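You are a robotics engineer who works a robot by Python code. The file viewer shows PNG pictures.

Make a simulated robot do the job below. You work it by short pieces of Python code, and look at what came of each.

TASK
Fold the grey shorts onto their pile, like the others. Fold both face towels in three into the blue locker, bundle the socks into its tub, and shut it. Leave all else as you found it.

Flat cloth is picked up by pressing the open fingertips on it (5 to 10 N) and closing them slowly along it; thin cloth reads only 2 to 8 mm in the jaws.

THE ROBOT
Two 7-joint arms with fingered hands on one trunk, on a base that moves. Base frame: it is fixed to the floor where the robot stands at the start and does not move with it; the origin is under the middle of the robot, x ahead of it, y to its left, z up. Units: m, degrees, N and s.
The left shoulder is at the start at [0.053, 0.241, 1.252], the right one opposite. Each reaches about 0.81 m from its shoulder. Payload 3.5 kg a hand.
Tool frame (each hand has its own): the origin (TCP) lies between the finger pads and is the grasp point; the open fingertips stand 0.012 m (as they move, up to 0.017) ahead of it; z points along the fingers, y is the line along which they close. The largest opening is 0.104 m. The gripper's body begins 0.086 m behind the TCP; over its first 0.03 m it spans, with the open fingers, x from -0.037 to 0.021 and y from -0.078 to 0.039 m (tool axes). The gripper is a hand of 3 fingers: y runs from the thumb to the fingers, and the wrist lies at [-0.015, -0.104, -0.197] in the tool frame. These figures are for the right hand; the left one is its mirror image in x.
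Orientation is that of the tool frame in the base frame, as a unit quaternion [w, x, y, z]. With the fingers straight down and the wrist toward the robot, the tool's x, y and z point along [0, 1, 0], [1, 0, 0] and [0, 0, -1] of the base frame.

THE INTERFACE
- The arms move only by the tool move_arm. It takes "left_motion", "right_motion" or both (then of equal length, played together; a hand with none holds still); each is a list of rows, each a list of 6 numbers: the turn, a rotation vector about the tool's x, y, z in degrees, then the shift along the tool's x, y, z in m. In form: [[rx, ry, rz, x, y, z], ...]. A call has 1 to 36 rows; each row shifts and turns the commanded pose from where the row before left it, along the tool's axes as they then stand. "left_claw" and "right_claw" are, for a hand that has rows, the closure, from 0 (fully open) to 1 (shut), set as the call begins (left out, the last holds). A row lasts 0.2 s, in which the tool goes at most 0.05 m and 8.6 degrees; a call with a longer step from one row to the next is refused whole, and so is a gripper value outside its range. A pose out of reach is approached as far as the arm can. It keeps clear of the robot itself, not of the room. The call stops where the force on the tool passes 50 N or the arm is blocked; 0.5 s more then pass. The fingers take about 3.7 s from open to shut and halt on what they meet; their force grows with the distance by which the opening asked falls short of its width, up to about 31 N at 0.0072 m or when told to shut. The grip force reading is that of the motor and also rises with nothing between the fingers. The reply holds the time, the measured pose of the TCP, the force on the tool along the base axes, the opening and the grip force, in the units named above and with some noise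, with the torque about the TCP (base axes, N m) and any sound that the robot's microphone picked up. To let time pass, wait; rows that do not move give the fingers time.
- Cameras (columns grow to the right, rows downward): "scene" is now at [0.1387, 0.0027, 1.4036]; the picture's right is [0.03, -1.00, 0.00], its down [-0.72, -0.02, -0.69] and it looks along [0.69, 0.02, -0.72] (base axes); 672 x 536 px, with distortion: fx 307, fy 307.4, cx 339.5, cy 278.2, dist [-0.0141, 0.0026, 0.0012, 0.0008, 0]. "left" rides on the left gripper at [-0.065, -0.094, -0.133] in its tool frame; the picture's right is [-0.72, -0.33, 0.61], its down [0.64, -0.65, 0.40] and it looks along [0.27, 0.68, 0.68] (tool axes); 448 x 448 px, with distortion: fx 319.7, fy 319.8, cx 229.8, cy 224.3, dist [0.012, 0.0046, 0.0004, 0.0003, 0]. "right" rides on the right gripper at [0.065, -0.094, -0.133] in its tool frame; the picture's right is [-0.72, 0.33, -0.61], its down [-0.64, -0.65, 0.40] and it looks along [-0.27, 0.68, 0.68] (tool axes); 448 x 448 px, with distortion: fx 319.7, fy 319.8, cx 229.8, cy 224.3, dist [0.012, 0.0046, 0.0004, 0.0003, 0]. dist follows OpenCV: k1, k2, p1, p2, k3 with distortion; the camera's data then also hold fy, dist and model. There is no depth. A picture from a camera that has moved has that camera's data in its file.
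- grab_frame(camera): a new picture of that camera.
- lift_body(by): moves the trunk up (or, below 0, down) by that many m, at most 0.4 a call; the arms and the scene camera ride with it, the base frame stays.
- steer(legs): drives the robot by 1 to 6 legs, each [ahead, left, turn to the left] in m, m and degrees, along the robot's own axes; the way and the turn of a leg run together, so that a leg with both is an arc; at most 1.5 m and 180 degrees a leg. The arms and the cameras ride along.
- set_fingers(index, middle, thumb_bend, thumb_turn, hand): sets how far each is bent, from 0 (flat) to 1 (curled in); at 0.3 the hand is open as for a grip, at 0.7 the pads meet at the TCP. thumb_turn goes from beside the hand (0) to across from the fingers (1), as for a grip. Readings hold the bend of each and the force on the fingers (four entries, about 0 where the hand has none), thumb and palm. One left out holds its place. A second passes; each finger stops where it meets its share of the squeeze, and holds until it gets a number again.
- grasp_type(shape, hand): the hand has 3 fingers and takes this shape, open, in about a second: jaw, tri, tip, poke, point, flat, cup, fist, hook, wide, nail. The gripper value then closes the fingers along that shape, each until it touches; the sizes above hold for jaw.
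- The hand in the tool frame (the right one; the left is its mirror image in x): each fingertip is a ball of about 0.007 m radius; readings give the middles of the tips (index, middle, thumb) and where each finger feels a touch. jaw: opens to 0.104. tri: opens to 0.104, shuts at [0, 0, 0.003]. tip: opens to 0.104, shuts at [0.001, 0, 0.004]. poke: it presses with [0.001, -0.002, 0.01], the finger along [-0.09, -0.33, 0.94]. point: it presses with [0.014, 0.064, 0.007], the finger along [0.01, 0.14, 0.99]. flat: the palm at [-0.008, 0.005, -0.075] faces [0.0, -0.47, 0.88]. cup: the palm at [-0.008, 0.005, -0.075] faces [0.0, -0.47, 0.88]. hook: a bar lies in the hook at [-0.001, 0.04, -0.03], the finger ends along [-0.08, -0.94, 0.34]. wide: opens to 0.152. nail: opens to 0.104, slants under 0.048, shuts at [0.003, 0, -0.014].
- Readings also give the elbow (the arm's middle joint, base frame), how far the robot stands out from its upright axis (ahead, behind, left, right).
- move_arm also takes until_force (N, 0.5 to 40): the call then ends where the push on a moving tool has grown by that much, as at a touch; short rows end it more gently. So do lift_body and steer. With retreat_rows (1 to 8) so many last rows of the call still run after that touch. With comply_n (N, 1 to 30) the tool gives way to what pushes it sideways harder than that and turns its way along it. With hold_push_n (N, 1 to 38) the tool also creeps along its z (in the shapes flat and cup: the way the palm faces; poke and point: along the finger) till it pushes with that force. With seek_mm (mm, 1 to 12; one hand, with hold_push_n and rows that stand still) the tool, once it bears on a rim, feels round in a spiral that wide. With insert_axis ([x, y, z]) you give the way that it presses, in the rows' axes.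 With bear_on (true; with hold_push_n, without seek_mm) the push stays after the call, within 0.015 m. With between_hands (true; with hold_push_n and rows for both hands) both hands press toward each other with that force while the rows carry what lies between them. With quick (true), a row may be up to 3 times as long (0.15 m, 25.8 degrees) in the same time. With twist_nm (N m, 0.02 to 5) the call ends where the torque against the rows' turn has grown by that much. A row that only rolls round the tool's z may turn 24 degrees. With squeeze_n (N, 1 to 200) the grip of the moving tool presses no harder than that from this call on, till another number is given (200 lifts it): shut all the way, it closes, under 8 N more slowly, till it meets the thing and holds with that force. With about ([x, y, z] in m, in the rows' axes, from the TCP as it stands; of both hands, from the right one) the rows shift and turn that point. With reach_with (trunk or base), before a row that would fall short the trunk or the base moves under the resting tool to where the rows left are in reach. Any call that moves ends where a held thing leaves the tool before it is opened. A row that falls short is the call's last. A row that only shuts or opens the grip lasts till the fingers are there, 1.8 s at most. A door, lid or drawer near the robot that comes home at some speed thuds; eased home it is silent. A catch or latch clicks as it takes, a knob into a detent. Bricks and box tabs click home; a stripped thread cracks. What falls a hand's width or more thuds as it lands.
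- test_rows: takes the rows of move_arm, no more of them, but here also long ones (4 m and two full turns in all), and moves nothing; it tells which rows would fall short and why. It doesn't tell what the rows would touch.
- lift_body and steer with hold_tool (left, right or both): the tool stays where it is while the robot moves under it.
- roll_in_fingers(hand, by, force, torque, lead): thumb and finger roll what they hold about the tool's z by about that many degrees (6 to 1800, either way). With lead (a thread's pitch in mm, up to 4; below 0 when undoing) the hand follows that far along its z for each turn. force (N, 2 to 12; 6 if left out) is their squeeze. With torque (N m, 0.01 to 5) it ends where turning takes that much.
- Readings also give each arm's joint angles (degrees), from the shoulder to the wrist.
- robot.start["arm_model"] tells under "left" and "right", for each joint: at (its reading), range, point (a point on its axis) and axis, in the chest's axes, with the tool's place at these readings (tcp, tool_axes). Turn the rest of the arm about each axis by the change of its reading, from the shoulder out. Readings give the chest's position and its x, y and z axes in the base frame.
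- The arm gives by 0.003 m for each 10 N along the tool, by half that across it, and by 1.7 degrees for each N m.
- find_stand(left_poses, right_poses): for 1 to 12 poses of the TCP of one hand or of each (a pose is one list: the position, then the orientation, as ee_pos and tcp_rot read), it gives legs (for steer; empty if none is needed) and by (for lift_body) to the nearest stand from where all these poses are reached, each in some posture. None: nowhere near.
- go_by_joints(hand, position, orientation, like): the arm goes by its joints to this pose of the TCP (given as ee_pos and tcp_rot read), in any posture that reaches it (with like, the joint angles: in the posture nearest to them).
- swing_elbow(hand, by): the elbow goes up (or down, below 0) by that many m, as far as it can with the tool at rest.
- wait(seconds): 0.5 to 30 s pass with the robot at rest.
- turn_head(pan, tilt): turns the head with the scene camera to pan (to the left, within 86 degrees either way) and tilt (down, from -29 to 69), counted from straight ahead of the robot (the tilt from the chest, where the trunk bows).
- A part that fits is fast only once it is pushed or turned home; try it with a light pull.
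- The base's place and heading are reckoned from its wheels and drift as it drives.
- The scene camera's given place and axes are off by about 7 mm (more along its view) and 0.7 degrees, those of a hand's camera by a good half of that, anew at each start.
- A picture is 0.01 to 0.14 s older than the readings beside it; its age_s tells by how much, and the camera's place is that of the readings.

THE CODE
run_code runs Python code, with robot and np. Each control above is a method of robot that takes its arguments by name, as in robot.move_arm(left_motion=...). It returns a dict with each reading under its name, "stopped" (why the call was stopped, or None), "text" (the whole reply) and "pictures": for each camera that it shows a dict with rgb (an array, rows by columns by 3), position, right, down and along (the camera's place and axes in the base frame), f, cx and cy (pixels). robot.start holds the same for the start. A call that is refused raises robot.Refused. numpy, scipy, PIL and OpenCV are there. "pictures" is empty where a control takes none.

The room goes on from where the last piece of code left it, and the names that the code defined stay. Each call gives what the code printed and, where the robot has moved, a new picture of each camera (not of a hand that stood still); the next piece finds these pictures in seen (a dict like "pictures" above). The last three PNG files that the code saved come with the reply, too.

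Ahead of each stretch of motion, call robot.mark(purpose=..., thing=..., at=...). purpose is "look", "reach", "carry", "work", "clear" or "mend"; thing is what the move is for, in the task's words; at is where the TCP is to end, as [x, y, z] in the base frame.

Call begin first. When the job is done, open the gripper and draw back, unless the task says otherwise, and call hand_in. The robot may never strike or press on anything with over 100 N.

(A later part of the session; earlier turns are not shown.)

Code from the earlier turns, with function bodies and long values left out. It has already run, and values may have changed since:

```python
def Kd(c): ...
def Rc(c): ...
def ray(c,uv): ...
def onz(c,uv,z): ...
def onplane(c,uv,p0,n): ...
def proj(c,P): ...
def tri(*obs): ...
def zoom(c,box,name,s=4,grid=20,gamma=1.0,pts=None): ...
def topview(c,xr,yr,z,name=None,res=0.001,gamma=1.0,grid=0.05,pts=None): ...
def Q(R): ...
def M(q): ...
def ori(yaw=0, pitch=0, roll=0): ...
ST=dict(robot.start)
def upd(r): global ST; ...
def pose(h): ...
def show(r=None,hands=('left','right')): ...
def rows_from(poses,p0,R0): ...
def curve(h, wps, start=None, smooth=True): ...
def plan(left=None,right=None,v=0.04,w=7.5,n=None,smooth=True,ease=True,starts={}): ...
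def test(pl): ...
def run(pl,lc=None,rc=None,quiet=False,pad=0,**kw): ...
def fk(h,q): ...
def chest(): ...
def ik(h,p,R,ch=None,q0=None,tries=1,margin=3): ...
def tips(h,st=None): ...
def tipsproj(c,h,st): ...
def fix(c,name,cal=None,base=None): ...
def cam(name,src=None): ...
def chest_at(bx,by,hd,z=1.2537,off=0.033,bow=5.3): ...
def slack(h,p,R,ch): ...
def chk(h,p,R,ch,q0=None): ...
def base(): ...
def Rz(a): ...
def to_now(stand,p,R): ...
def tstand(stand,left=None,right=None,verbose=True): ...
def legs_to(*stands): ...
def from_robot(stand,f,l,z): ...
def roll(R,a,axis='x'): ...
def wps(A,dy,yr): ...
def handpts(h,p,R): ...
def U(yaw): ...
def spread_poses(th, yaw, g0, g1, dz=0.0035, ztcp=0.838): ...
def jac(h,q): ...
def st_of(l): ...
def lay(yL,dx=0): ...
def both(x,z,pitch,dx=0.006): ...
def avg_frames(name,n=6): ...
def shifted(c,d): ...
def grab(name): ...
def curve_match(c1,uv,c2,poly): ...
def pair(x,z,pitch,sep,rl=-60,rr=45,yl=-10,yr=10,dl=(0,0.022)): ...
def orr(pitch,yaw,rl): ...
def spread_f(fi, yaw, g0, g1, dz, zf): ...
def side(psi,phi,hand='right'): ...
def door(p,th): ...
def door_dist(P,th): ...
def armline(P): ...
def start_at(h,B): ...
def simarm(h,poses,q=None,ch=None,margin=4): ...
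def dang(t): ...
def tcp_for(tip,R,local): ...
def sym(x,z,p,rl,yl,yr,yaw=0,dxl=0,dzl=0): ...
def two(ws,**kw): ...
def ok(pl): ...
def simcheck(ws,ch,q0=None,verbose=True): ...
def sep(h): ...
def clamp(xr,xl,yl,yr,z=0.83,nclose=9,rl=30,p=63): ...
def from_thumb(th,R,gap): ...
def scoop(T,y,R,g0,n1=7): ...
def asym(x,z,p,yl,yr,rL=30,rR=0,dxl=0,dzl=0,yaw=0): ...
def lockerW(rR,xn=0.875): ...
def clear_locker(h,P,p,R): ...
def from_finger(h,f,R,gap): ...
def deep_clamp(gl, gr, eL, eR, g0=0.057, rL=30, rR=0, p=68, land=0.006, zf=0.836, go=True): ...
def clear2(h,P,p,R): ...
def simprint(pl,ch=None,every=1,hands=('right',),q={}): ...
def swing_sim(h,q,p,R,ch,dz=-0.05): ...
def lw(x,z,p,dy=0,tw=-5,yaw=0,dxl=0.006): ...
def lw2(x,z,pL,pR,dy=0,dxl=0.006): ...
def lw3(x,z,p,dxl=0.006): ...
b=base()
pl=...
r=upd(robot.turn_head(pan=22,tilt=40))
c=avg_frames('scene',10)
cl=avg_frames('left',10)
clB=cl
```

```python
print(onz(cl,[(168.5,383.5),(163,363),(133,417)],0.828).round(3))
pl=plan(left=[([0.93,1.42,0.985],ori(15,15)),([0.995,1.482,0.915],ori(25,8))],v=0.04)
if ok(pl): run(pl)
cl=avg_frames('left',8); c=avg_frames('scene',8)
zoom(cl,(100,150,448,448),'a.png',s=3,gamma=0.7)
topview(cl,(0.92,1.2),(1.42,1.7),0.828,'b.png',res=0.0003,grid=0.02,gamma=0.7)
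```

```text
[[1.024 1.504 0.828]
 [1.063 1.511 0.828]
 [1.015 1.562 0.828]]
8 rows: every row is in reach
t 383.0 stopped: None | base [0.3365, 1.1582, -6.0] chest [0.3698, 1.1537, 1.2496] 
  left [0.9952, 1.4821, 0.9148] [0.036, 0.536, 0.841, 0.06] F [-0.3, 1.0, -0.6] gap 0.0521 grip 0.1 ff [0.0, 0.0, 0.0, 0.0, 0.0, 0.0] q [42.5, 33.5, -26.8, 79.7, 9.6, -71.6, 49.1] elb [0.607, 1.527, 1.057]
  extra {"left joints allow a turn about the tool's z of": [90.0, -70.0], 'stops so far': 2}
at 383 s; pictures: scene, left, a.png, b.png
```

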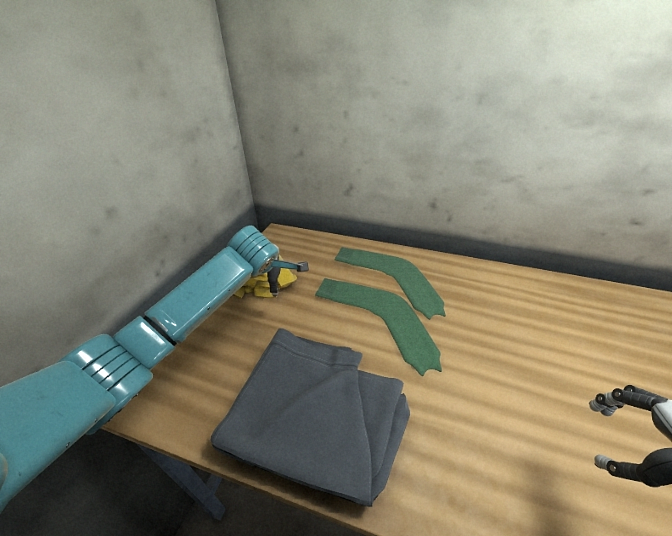

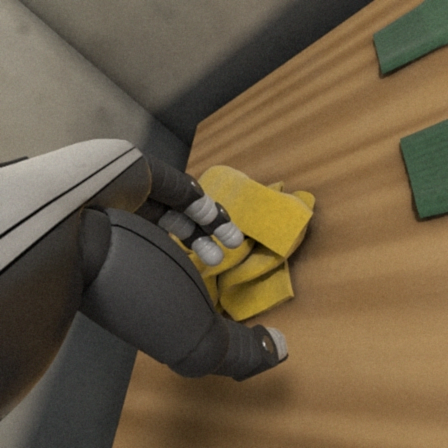

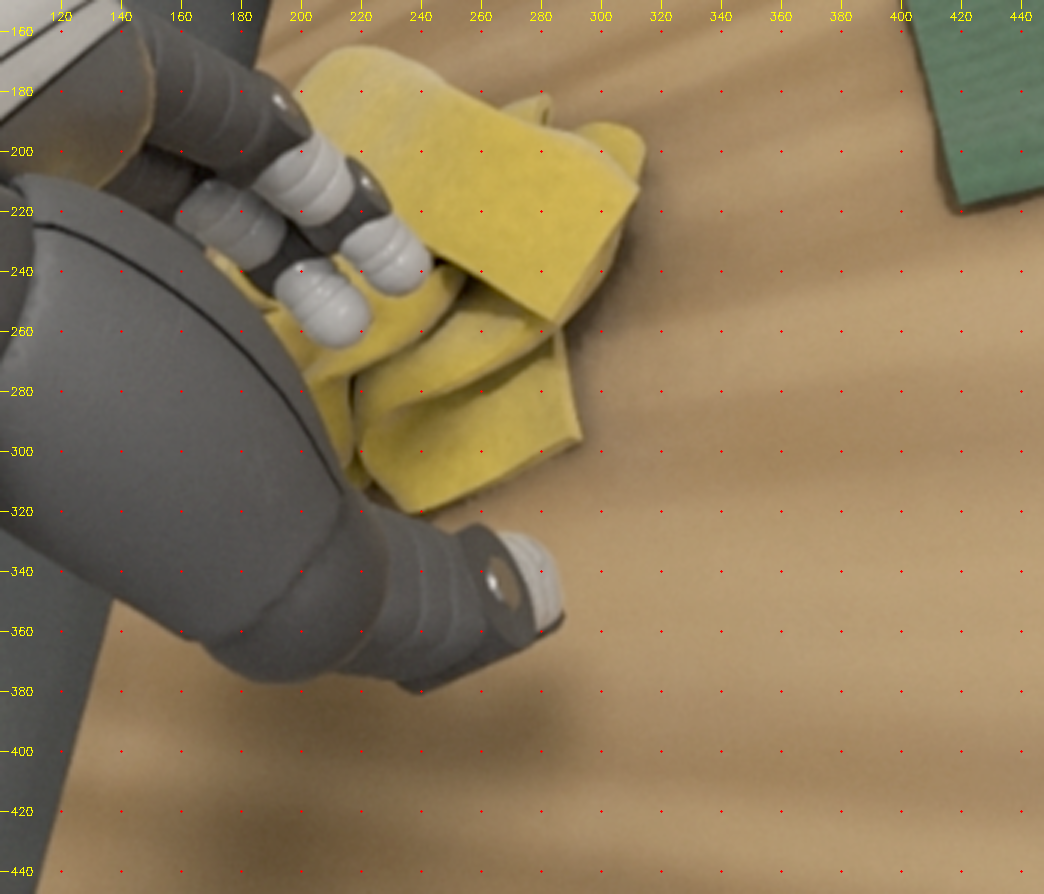

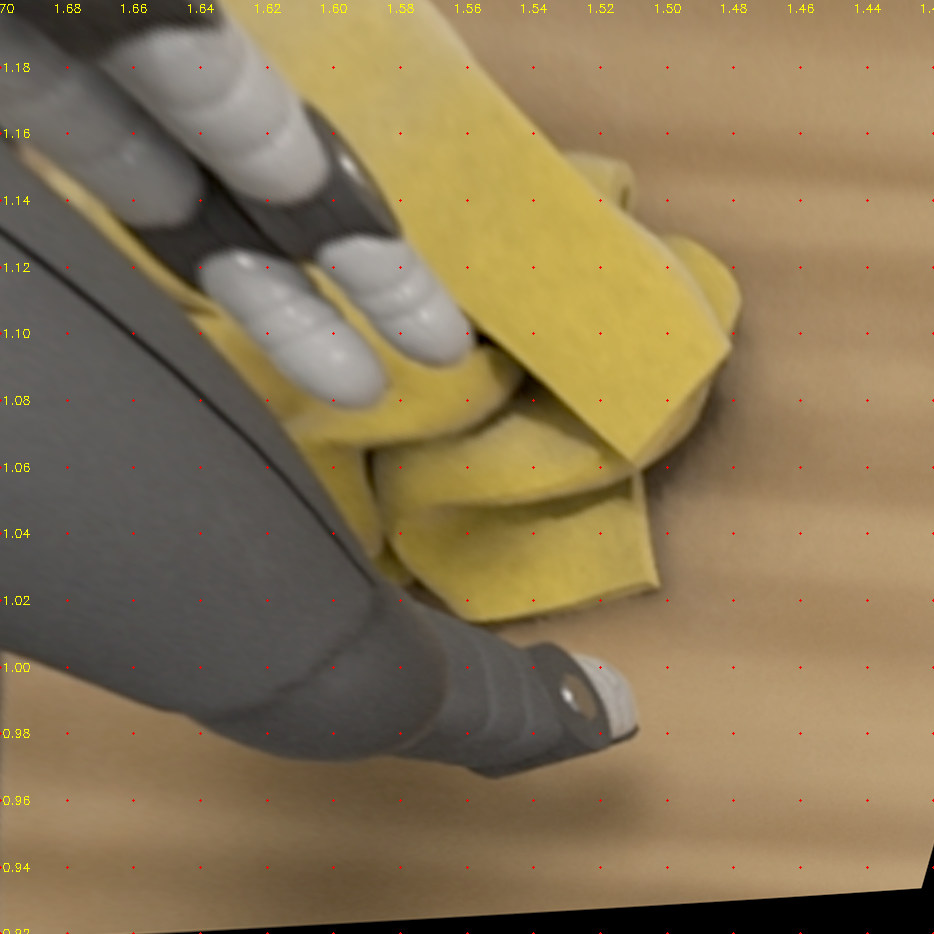

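```python
zoom(c,(230,235,330,310),'a.png',s=12,gamma=0.7)
zoom(cl,(200,170,330,330),'b.png',s=6,gamma=0.9)
print(tri((cl,(292.5,295)),(clB,(168.5,383.5))))
for z in(0.83,0.84,0.85,0.86): P=onz(cl,(285,256.5),z); print(P.round(3),proj(c,P).round(1),proj(clB,P).round(1))
```

```text
(array([1.0259, 1.5048, 0.8265]), [[-0.7, 0.1], [0.4, -0.2]])
[1.06  1.508 0.83 ] [279.8 287.1] [163.8 362.9]
[1.053 1.502 0.84 ] [280.4 286.5] [162.9 360.3]
[1.046 1.495 0.85 ] [281.1 285.8] [162.  357.6]
[1.039 1.489 0.86 ] [281.9 285. ] [161.  354.7]
at 383 s; pictures: a.png, b.png
```

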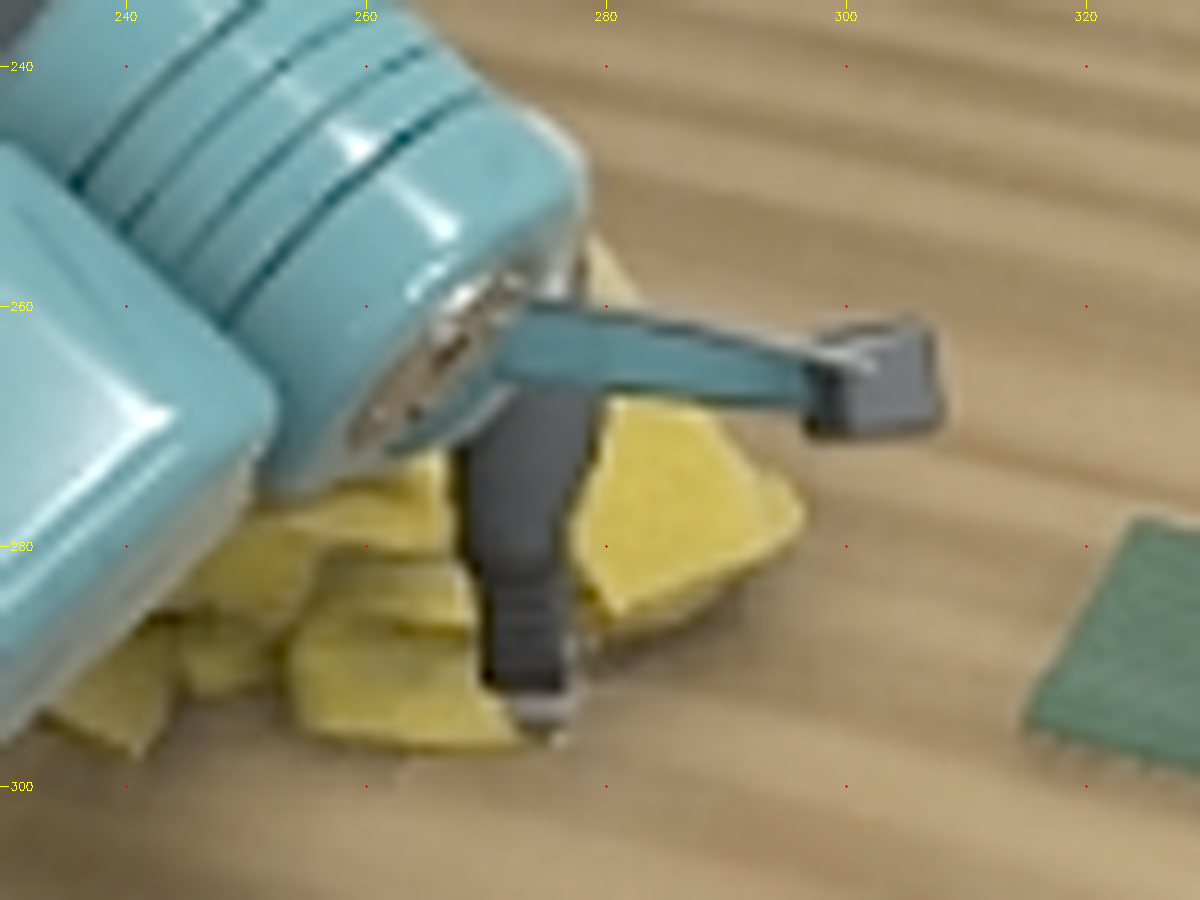

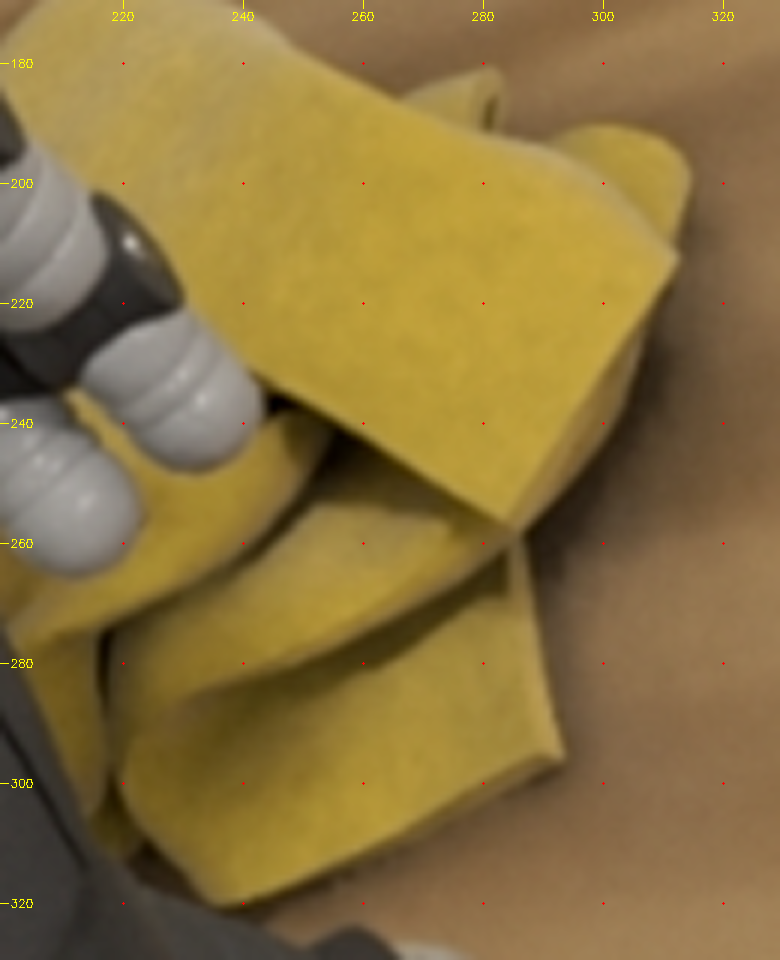

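```python
clC=cl
Ra=orr(38,0,-25)
pl=plan(left=[([0.985,1.497,0.935],Ra)],v=0.03)
if ok(pl):
    run(pl,quiet=True)
    r=upd(robot.lift_body(by=-0.06)); show(r)
cl=avg_frames('left',8); c=avg_frames('scene',8)
zoom(cl,(150,170,380,380),'a.png',s=5,gamma=0.7,pts=[proj(cl,onz(clC,(285,256.5),z)) for z in(0.83,0.84,0.85,0.86)])
```

```text
8 rows: every row is in reach
t 386.8 stopped: None | base [0.3365, 1.1582, -6.0] chest [0.3855, 1.1521, 1.19] 
  left [0.9846, 1.4966, 0.8763] [0.371, 0.701, 0.603, 0.081] F [-0.3, 1.1, -1.0] gap 0.0521 grip 0.1 ff [0.0, 0.0, 0.0, 0.0, 0.0, 0.0] q [31.2, 62.3, -42.6, 79.8, 38.0, 9.3, 47.3] elb [0.54, 1.637, 1.051]
  right [0.7474, 0.8887, 0.9309] [0.011, 0.7, 0.672, 0.242] F [0.6, 0.1, 1.8] gap 0.0526 grip 0.1 ff [0.1, 0.1, 0.0, 0.0, 0.1, 0.0] q [-2.2, 44.6, -3.0, 140.5, 28.0, -57.0, 43.2] elb [0.347, 0.702, 0.97]
  extra {'stops so far': 2}
at 387 s; pictures: scene, right, left, a.png
```

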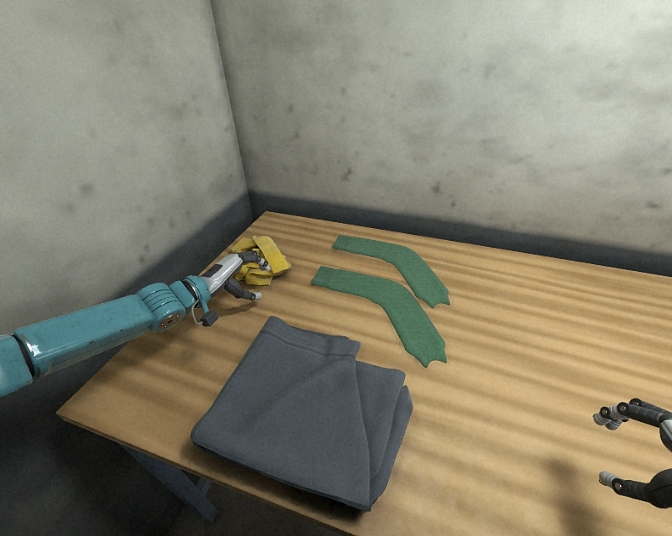

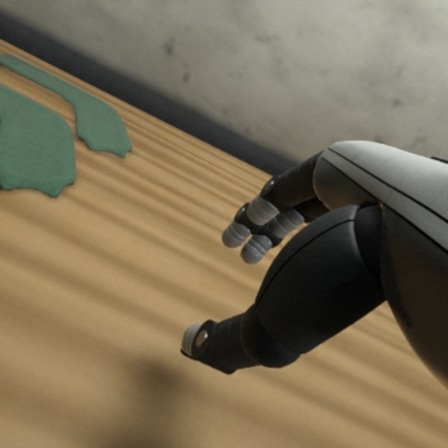

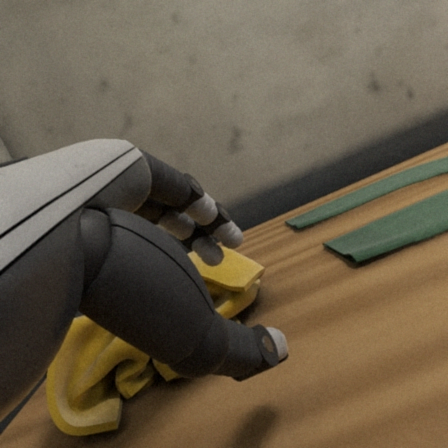

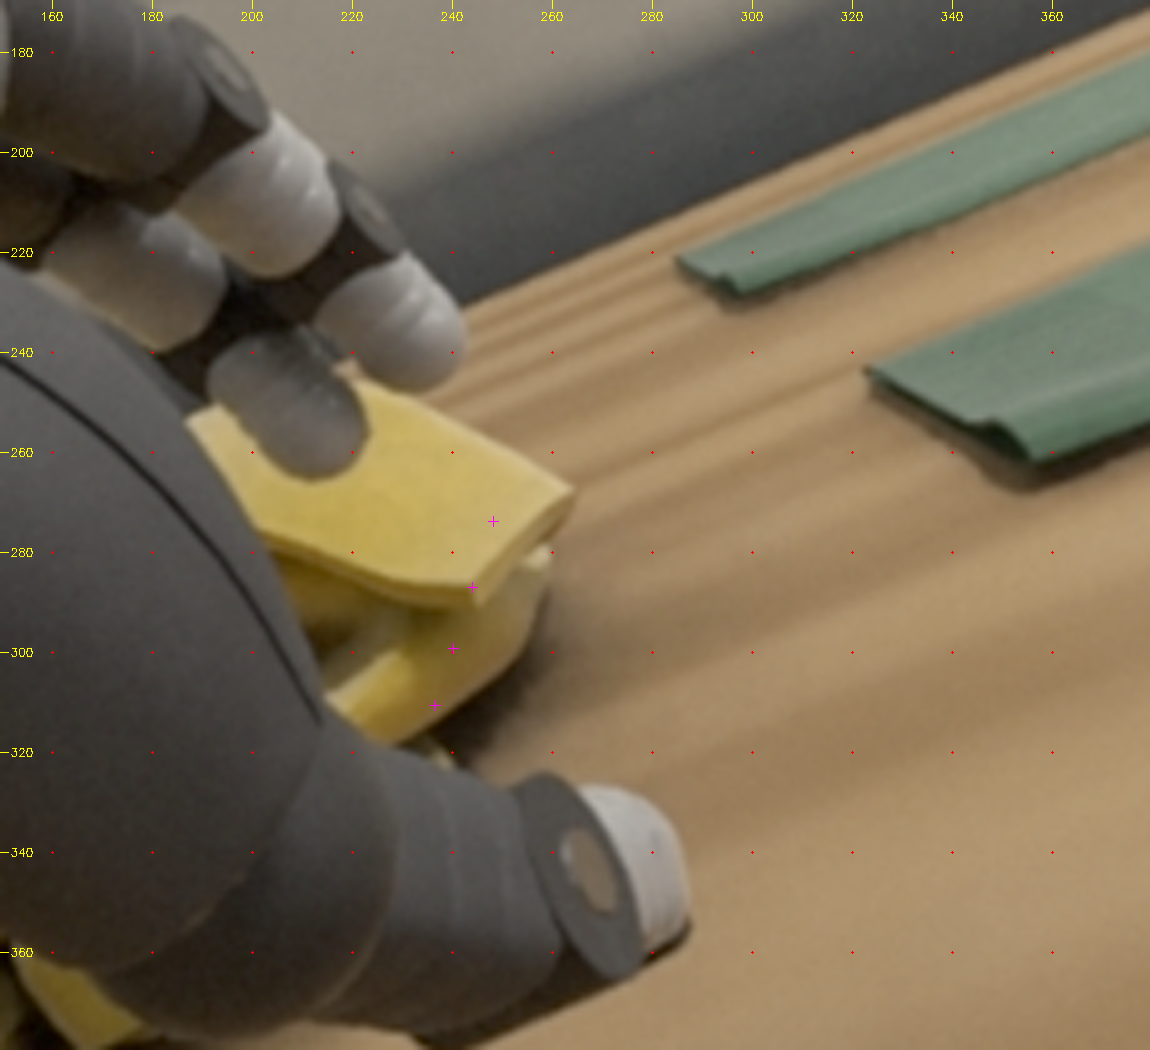

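```python
Ra=orr(40,0,-25); g0=0.036; th0=np.array([1.040,1.498,0.8375])
pl=plan(left=[(from_thumb(th0+[-0.03,0,0.003],Ra,g0),Ra),(from_thumb(th0,Ra,g0),Ra)],v=0.015)
if ok(pl):
    run(pl,lc=1-g0/0.104); print(tips('left').round(4))
cl=avg_frames('left',8)
zoom(cl,(150,170,380,380),'a.png',s=5,gamma=0.7)
```

```text
7 rows: every row is in reach
t 388.6 stopped: None | base [0.3365, 1.1582, -6.0] chest [0.3861, 1.152, 1.1898] 
  left [1.0575, 1.4988, 0.8548] [0.381, 0.703, 0.594, 0.088] F [-0.7, 0.8, -0.8] gap 0.0358 grip 0.1 ff [0.1, 0.0, 0.0, 0.1, 0.0, 0.0] q [55.0, 49.4, -66.8, 48.7, 27.1, 23.2, 63.4] elb [0.619, 1.582, 1.047]
  extra {"left joints allow a turn about the tool's z of": [20.0, -140.0], 'stops so far': 2}
[[1.0777 1.4917 0.8696]
 [1.082  1.5066 0.8648]
 [1.04   1.4984 0.8352]]
at 389 s; pictures: scene, left, a.png
```

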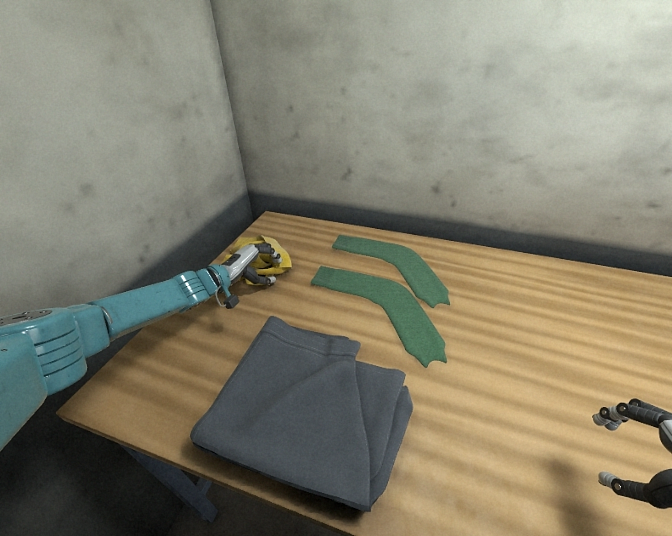

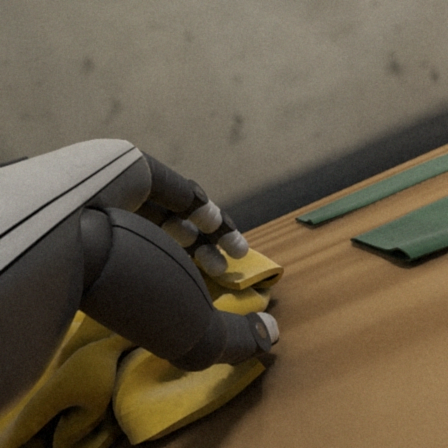

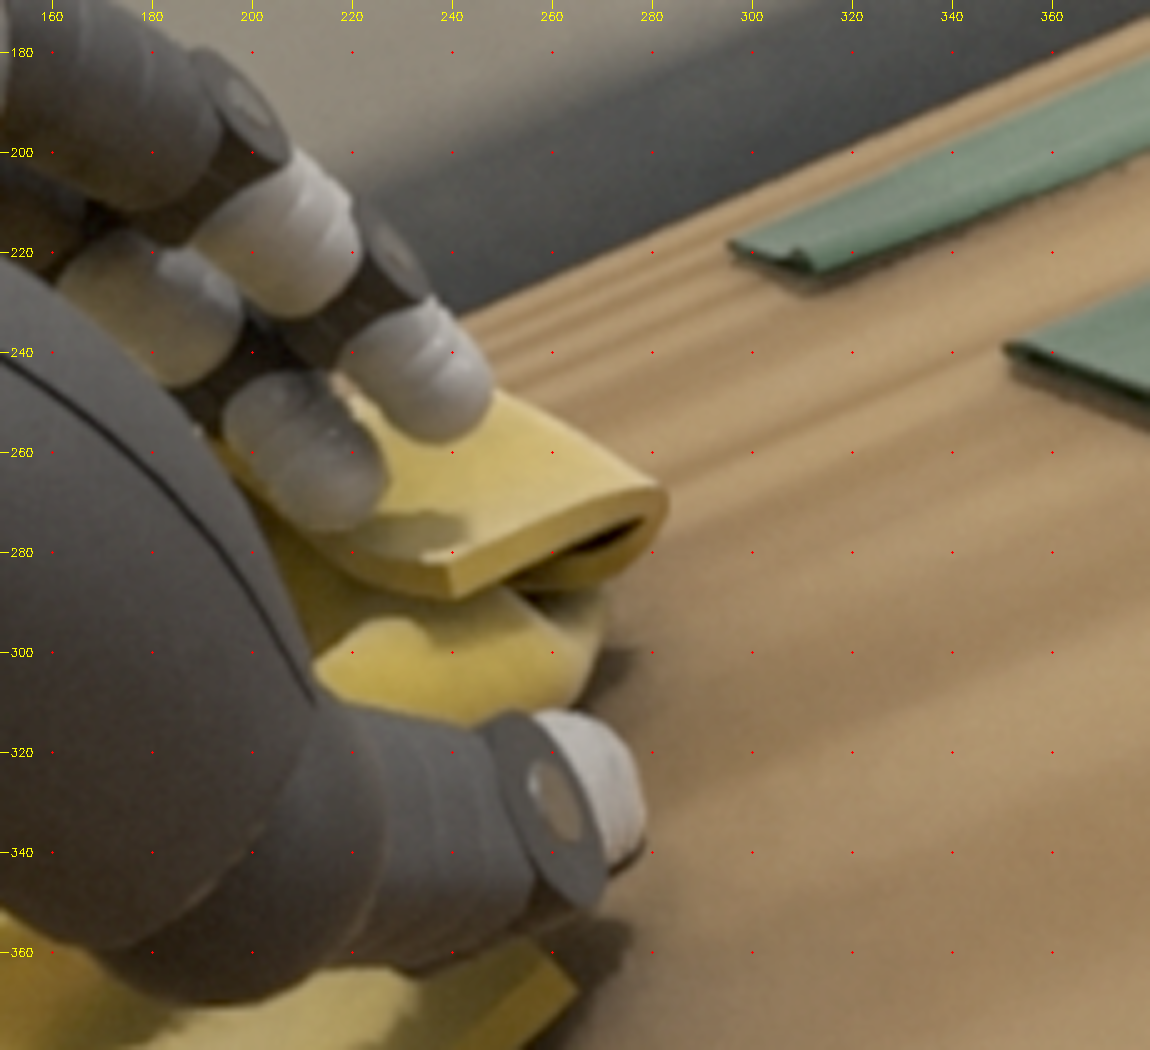

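```python
P,e=tri((cl,(240,281.5)),(clC,(285,256.5))); print(P,e)
S=[]
for i in range(1,8):
    u=i/7; S.append((from_thumb(th0+np.array([0.005,0.001,0.003])*u,Ra,max(g0-0.0056*i,0)),Ra))
run({'left':(rows_from(S,*pose('left')),S)},lc=1,pad=3); print(sep('left'),tips('left').round(3))
c1=grab('left'); zoom(c1,(150,170,380,380),'a.png',s=4,gamma=0.7)
robot.mark(purpose='carry',thing='yellow face towel',at=[0.95,1.45,1.33])
pl=plan(left=[([1.045,1.50,0.90],Ra)],v=0.02); run(pl)
c1=grab('left'); zoom(c1,(100,170,380,448),'b.png',s=3,gamma=0.7)
```

```text
[1.0442 1.4955 0.8563] [[7.3, 2.2], [-4.9, -1.1]]
t 391.5 stopped: None | base [0.3365, 1.1582, -6.0] chest [0.3862, 1.152, 1.1898] 
  left [1.0498, 1.4998, 0.8473] [0.382, 0.7, 0.596, 0.094] F [0.0, 1.4, -0.6] gap 0.0 grip 31.3 ff [0.1, 0.1, 0.0, 0.1, 0.0, 0.1] q [51.6, 49.8, -63.3, 50.7, 28.6, 22.7, 59.7] elb [0.611, 1.585, 1.041]
  extra {'left_mean force': [-0.03, 1.36, -0.79], 'right_mean force': [0.48, -0.02, 1.59], "left joints allow a turn about the tool's z of": [20.0, -150.0], 'stops so far': 2}
[0.0083 0.0095] [[1.053 1.494 0.849]
 [1.055 1.507 0.841]
 [1.05  1.499 0.844]]
t 393.0 stopped: None | base [0.3365, 1.1582, -6.0] chest [0.3861, 1.1521, 1.1898] 
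  left [1.0441, 1.5005, 0.8994] [0.377, 0.7, 0.599, 0.093] F [-0.2, 0.6, -1.4] gap 0.0 grip 3.2 ff [0.0, 0.0, 0.0, 0.0, 0.0, 0.1] q [52.3, 58.1, -61.3, 65.4, 29.9, 13.3, 60.6] elb [0.593, 1.616, 1.067]
  extra {"left joints allow a turn about the tool's z of": [40.0, -160.0], 'stops so far': 2}
at 393 s; pictures: scene, left, a.png, b.png
```

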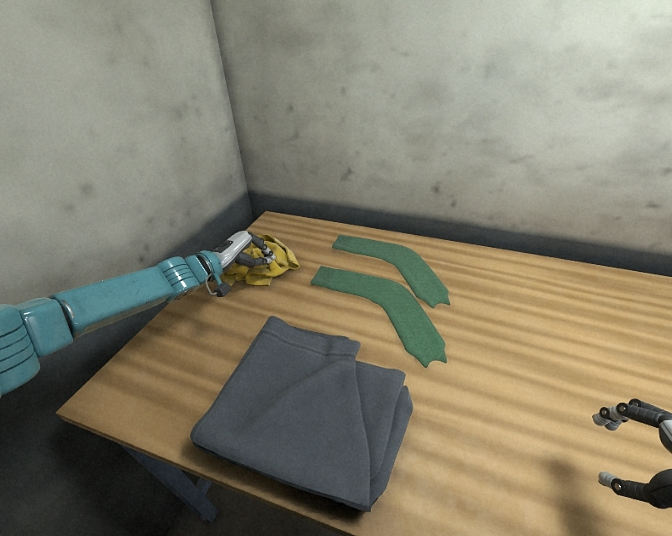

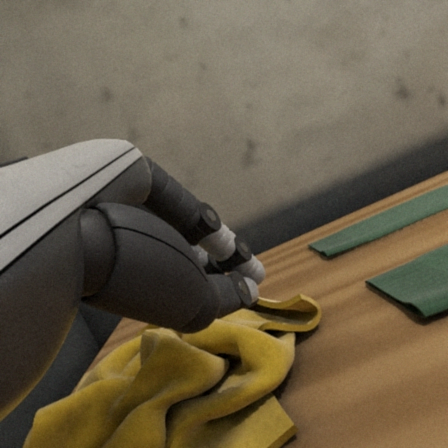

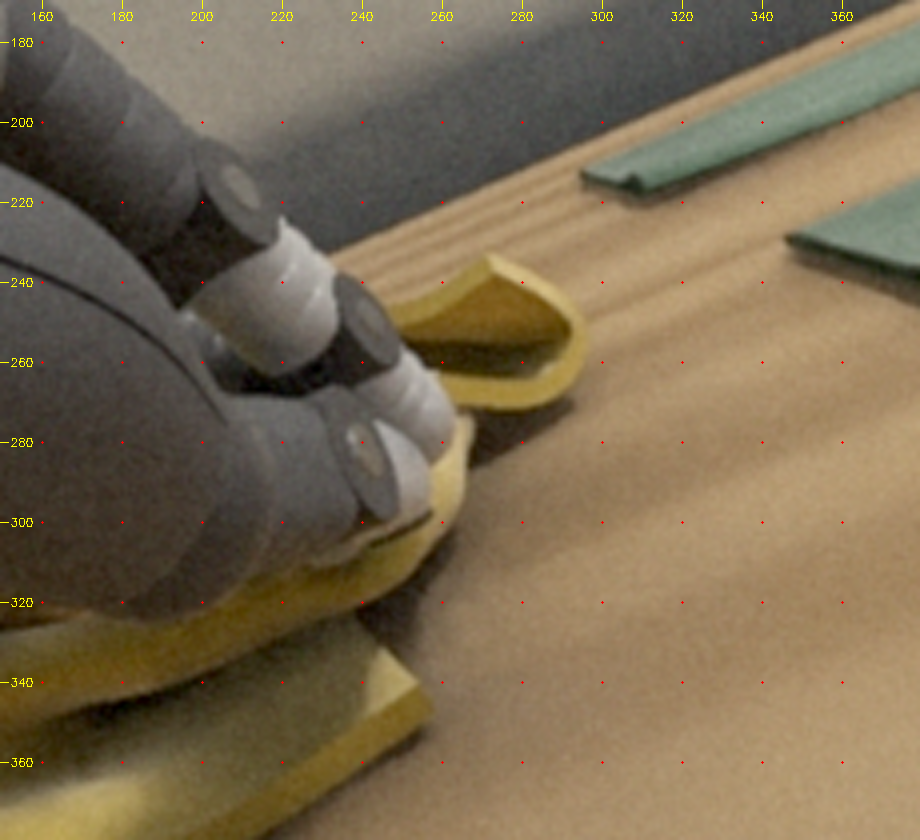

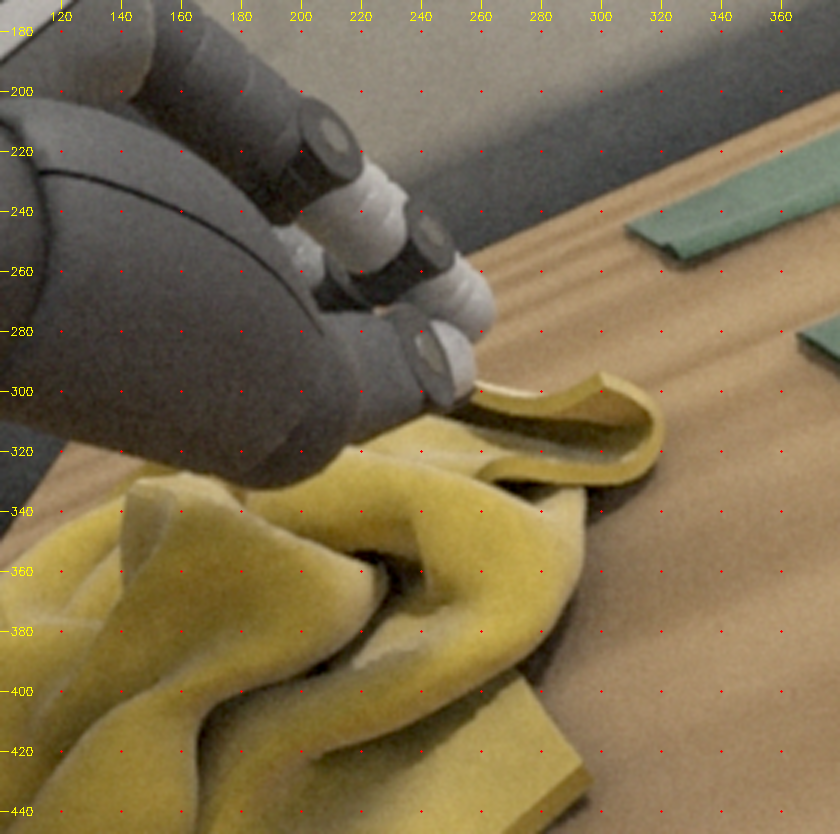

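```python
cl=avg_frames('left',8); c=avg_frames('scene',8)
zoom(c,(220,220,320,300),'a.png',s=12,gamma=0.7)
topview(cl,(0.96,1.22),(1.40,1.66),0.828,'b.png',res=0.0003,grid=0.02,gamma=0.7)
print(onz(cl,[(294.5,425),(271,395)],0.8265).round(4))
for z in (0.84,0.85,0.86): P=onz(cl,(300,295),z); print(P.round(3),proj(c,P).round(1))
```

```text
[[1.0266 1.505  0.8265]
 [1.0543 1.5113 0.8265]]
[1.132 1.461 0.84 ] [299.3 259. ]
[1.109 1.464 0.85 ] [294.7 260.7]
[1.086 1.468 0.86 ] [289.9 262.4]
at 393 s; pictures: a.png, b.png
```

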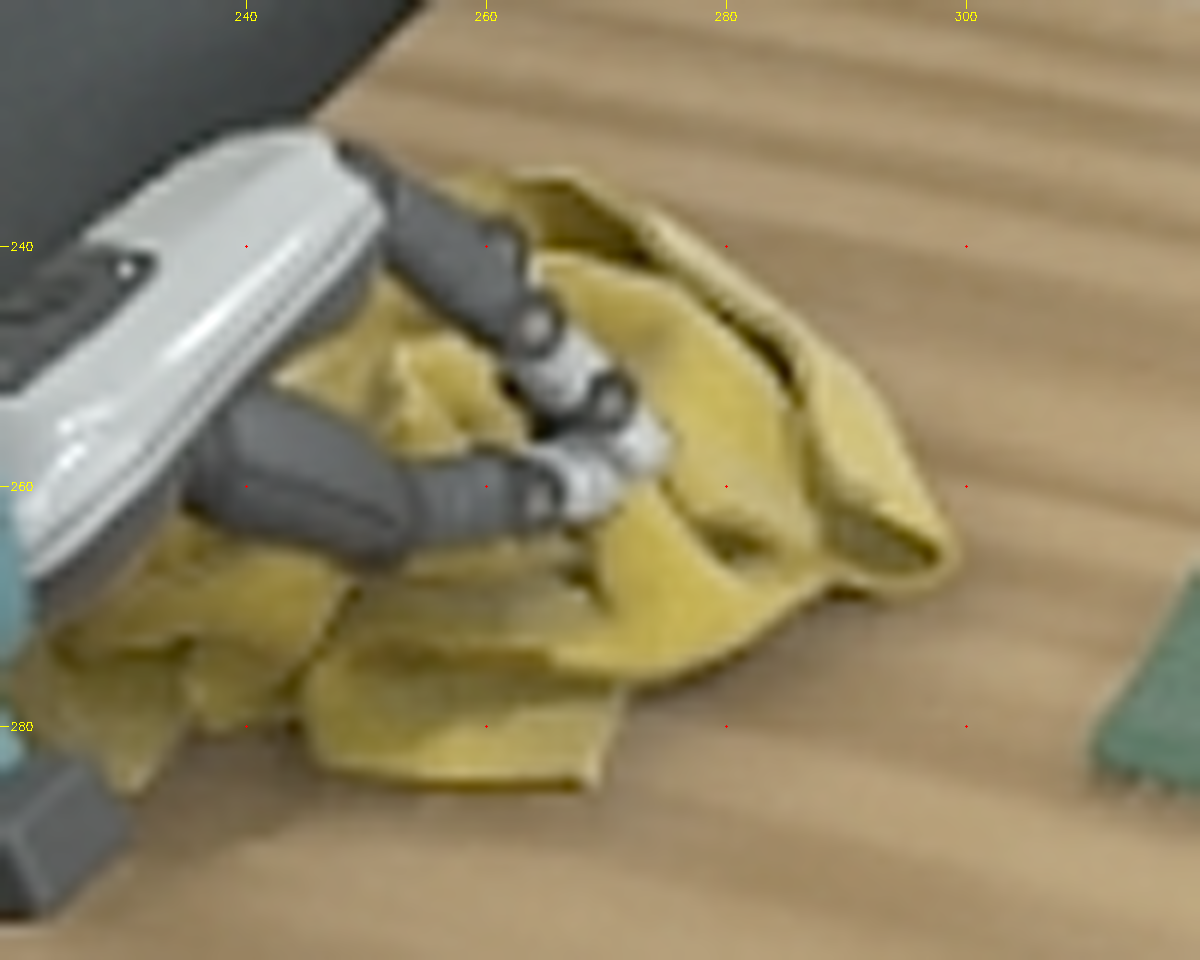

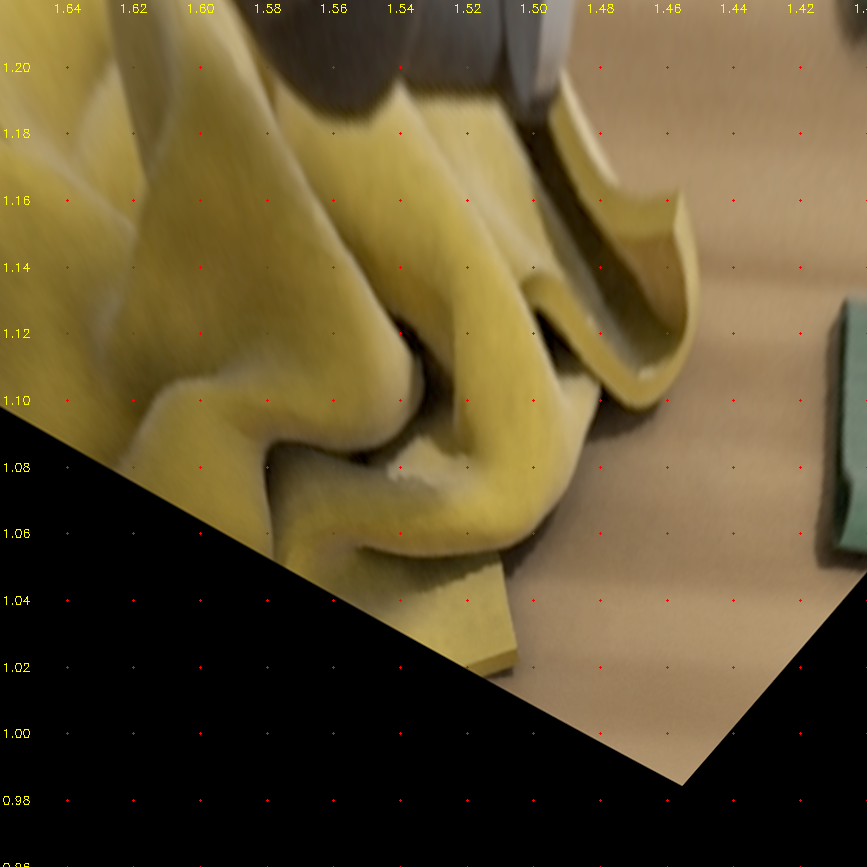

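```python
topview(clB,(0.92,1.14),(1.46,1.72),0.826,'a.png',res=0.0003,grid=0.02,gamma=0.7)
topview(c,(0.92,1.14),(1.46,1.72),0.826,'b.png',res=0.0003,grid=0.02,gamma=0.7)
print(ST['trunk travel left (down, up)'])
for R_ in (orr(8,85,0),orr(10,75,0)):
    ok(plan(left=[([1.02,1.50,0.90],Rz(40)@orr(15,0,0)),([1.031,1.53,0.88],R_),([1.031,1.53,0.834],R_)]))
```

```text
[-0.284, 0.47]
17 rows: every row is in reach
16 rows: every row is in reach
at 393 s; pictures: scene, a.png, b.png
```

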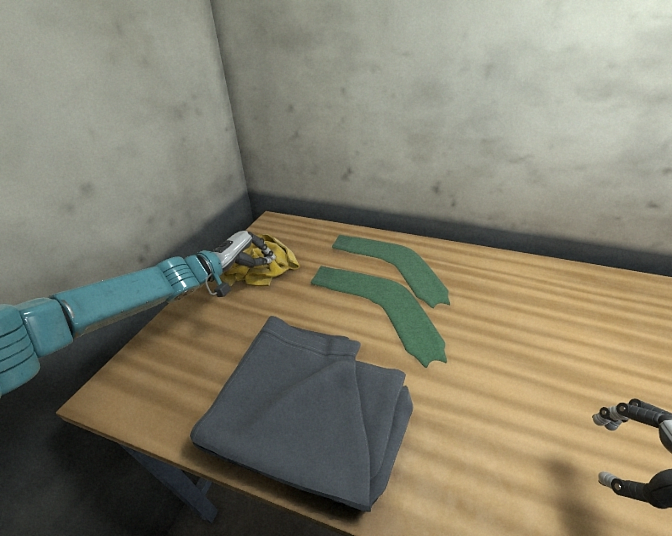

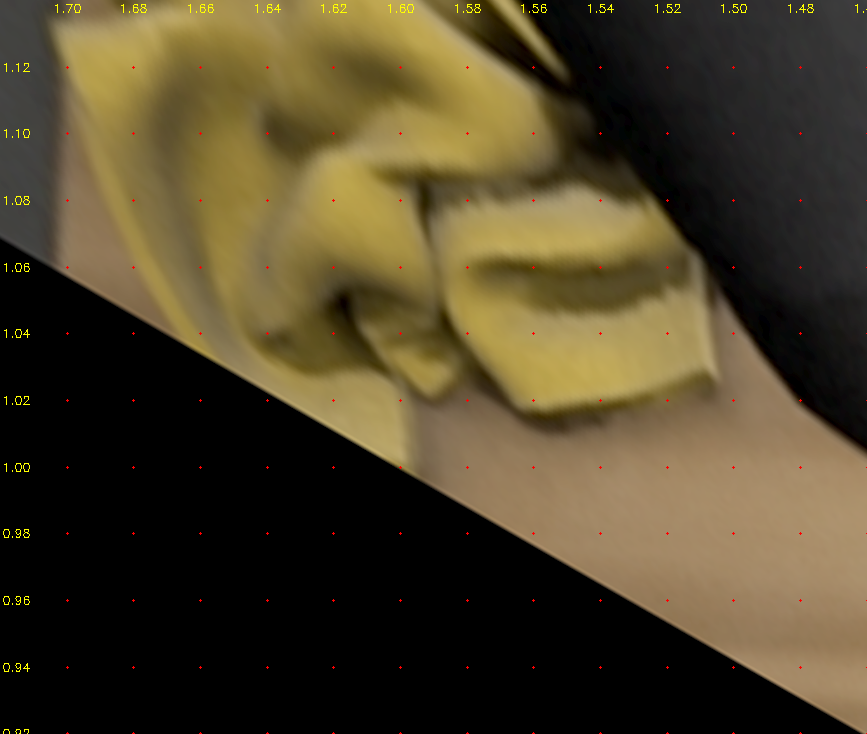

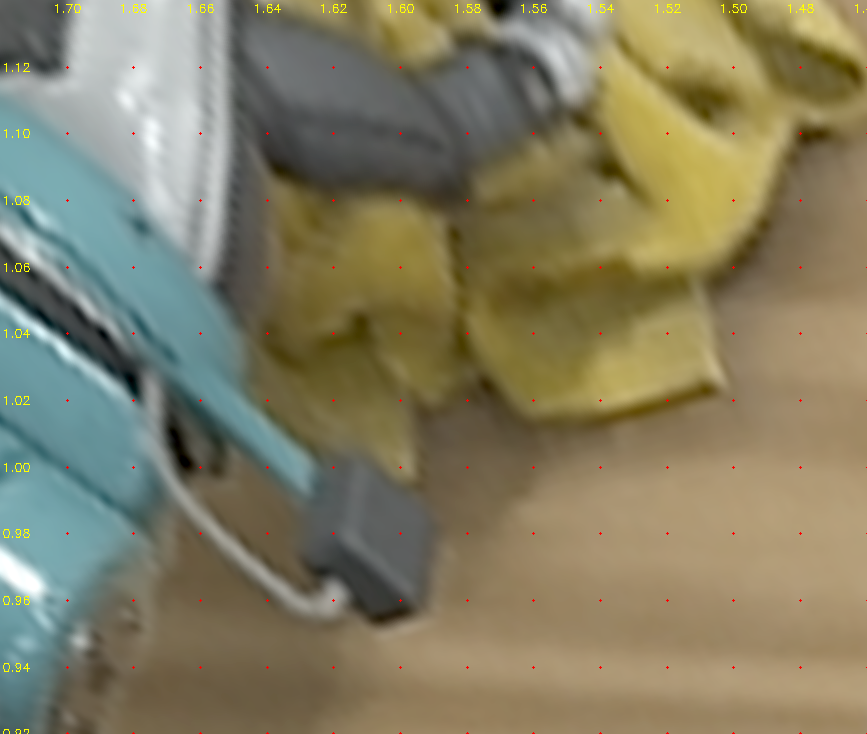

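```python
robot.mark(purpose='mend',thing='yellow face towel',at=[1.031,1.531,0.834])
Rp=orr(6,82,0); g0=0.031
pl=plan(left=[([1.025,1.505,0.905],Rz(40)@orr(15,0,0)),([1.026,1.529,0.878],Rp),([1.029,1.530,0.843],Rp)],v=0.03,w=8)
if ok(pl):
    run(pl,lc=1-g0/0.104); print(tips('left').round(4))
cl=avg_frames('left',6)
zoom(cl,(150,170,380,400),'a.png',s=4,gamma=0.7)
```

```text
16 rows: every row is in reach
t 396.8 stopped: None | base [0.3369, 1.1601, -6.5] chest [0.386, 1.152, 1.1899] 
  left [1.0299, 1.5299, 0.8437] [0.053, 0.07, 0.996, 0.004] F [0.1, 0.4, 0.1] gap 0.0322 grip 0.1 ff [0.1, 0.1, 0.0, 0.0, 0.1, 0.0] q [66.6, 17.2, -23.2, 35.7, -9.2, -84.1, 90.7] elb [0.701, 1.439, 1.057]
  extra {"left joints allow a turn about the tool's z of": [120.0, 0.0], 'stops so far': 2}
[[1.0386 1.5519 0.8415]
 [1.0225 1.553  0.8391]
 [1.0265 1.506  0.8399]]
at 397 s; pictures: scene, left, a.png
```

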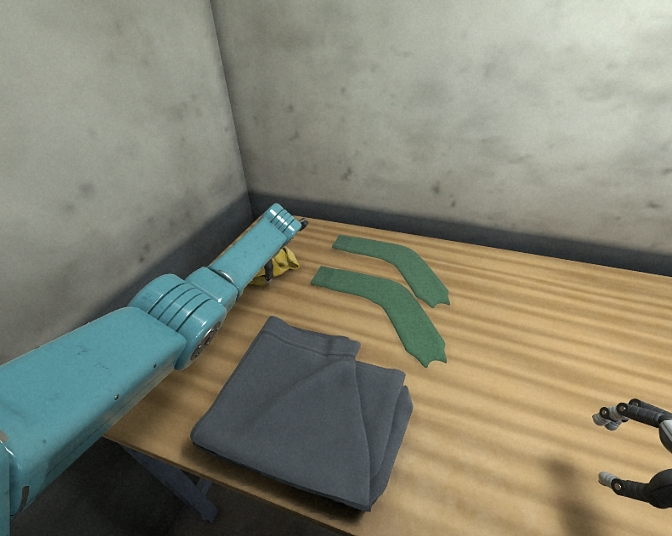

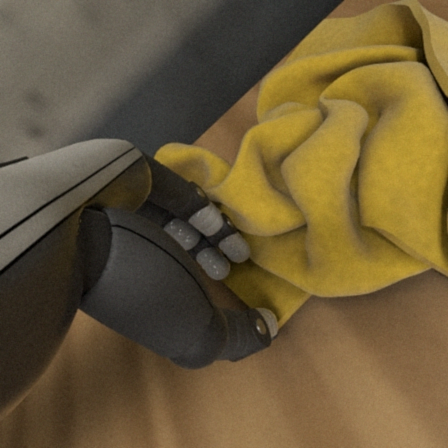

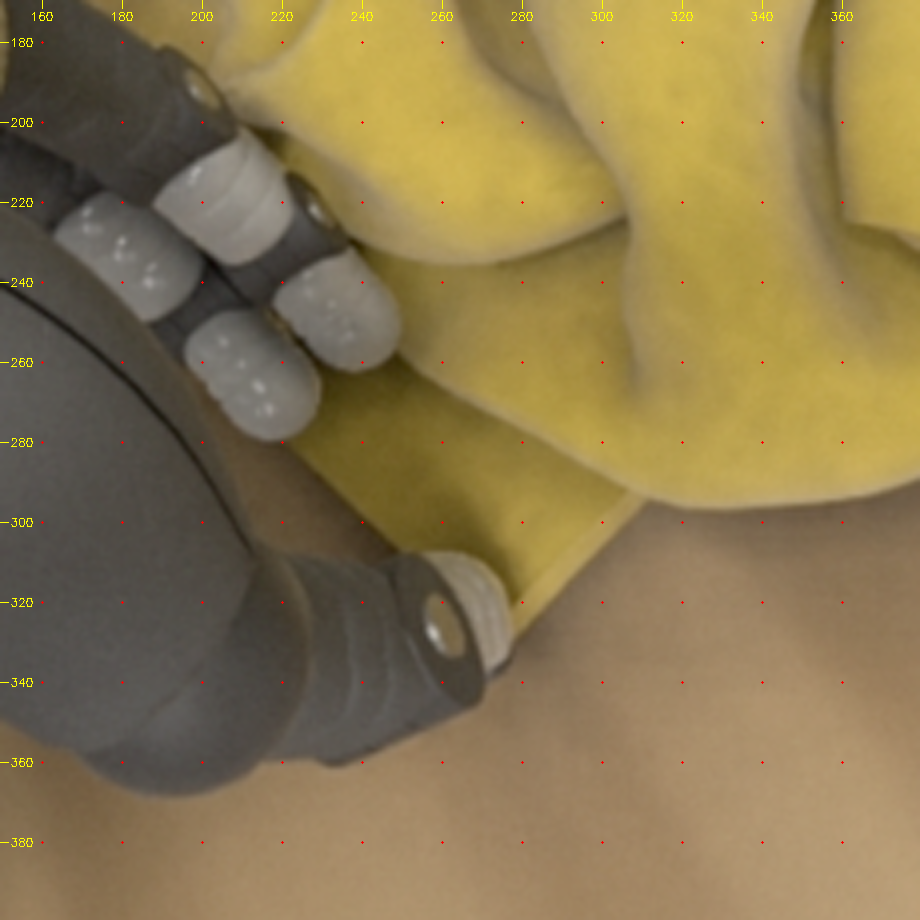

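```python
p,R=pose('left'); d_=R.T@np.array([0.0025,0.002,-0.004])
r=upd(robot.move_arm(left_motion=[[0,0,0,*d_]]+[[0]*6]*4,hold_push_n=6)); show(r,('left',))
r=upd(robot.move_arm(left_motion=[[0]*6]*9,left_claw=1,hold_push_n=6)); show(r,('left',)); print(sep('left'))
robot.mark(purpose='carry',thing='yellow face towel',at=[0.95,1.45,1.33])
p,R=pose('left')
run(plan(left=[(p+[-0.01,-0.003,0.06],R)],v=0.02)); print(sep('left'))
```

```text
t 398.1 stopped: None | base [0.3369, 1.16, -6.5] chest [0.3854, 1.1517, 1.1899] 
  left [1.0334, 1.5324, 0.8376] [0.055, 0.07, 0.996, 0.008] F [-1.0, 0.2, 5.1] gap 0.0322 grip 0.0 ff [0.0, 0.0, 0.0, 0.0, 0.0, 0.0] q [68.5, 16.2, -23.7, 30.1, -9.9, -80.5, 91.5] elb [0.706, 1.433, 1.065]
  extra {'left_mean force': [-0.87, 0.47, 4.73], 'right_mean force': [0.52, -0.09, 1.57], "left joints allow a turn about the tool's z of": [120.0, 0.0], 'stops so far': 2}
t 401.8 stopped: None | base [0.3369, 1.16, -6.5] chest [0.3854, 1.1517, 1.1899] 
  left [1.0338, 1.5311, 0.8347] [0.053, 0.071, 0.996, 0.005] F [-1.2, 0.3, 5.7] gap 0.0 grip 31.3 ff [0.0, 0.1, 0.1, 0.0, 0.0, 0.1] q [69.1, 15.7, -23.7, 28.3, -9.8, -79.5, 91.6] elb [0.707, 1.43, 1.068]
  extra {'left_mean force': [-0.66, 0.14, 4.68], 'right_mean force': [0.56, -0.02, 1.55], "left joints allow a turn about the tool's z of": [120.0, 0.0], 'stops so far': 2}
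[0.0091 0.0092]
t 403.9 stopped: None | base [0.3369, 1.16, -6.5] chest [0.3862, 1.152, 1.1898] 
  left [1.0237, 1.5287, 0.8911] [0.053, 0.07, 0.996, 0.004] F [-0.2, 0.3, -0.8] gap 0.0 grip 2.7 ff [0.1, 0.0, 0.0, 0.1, 0.0, 0.0] q [65.3, 19.8, -21.7, 48.4, -8.7, -94.2, 86.8] elb [0.696, 1.453, 1.054]
  extra {"left joints allow a turn about the tool's z of": [130.0, -10.0], 'stops so far': 2}
[0.0127 0.0125]
at 404 s; pictures: scene, left
```

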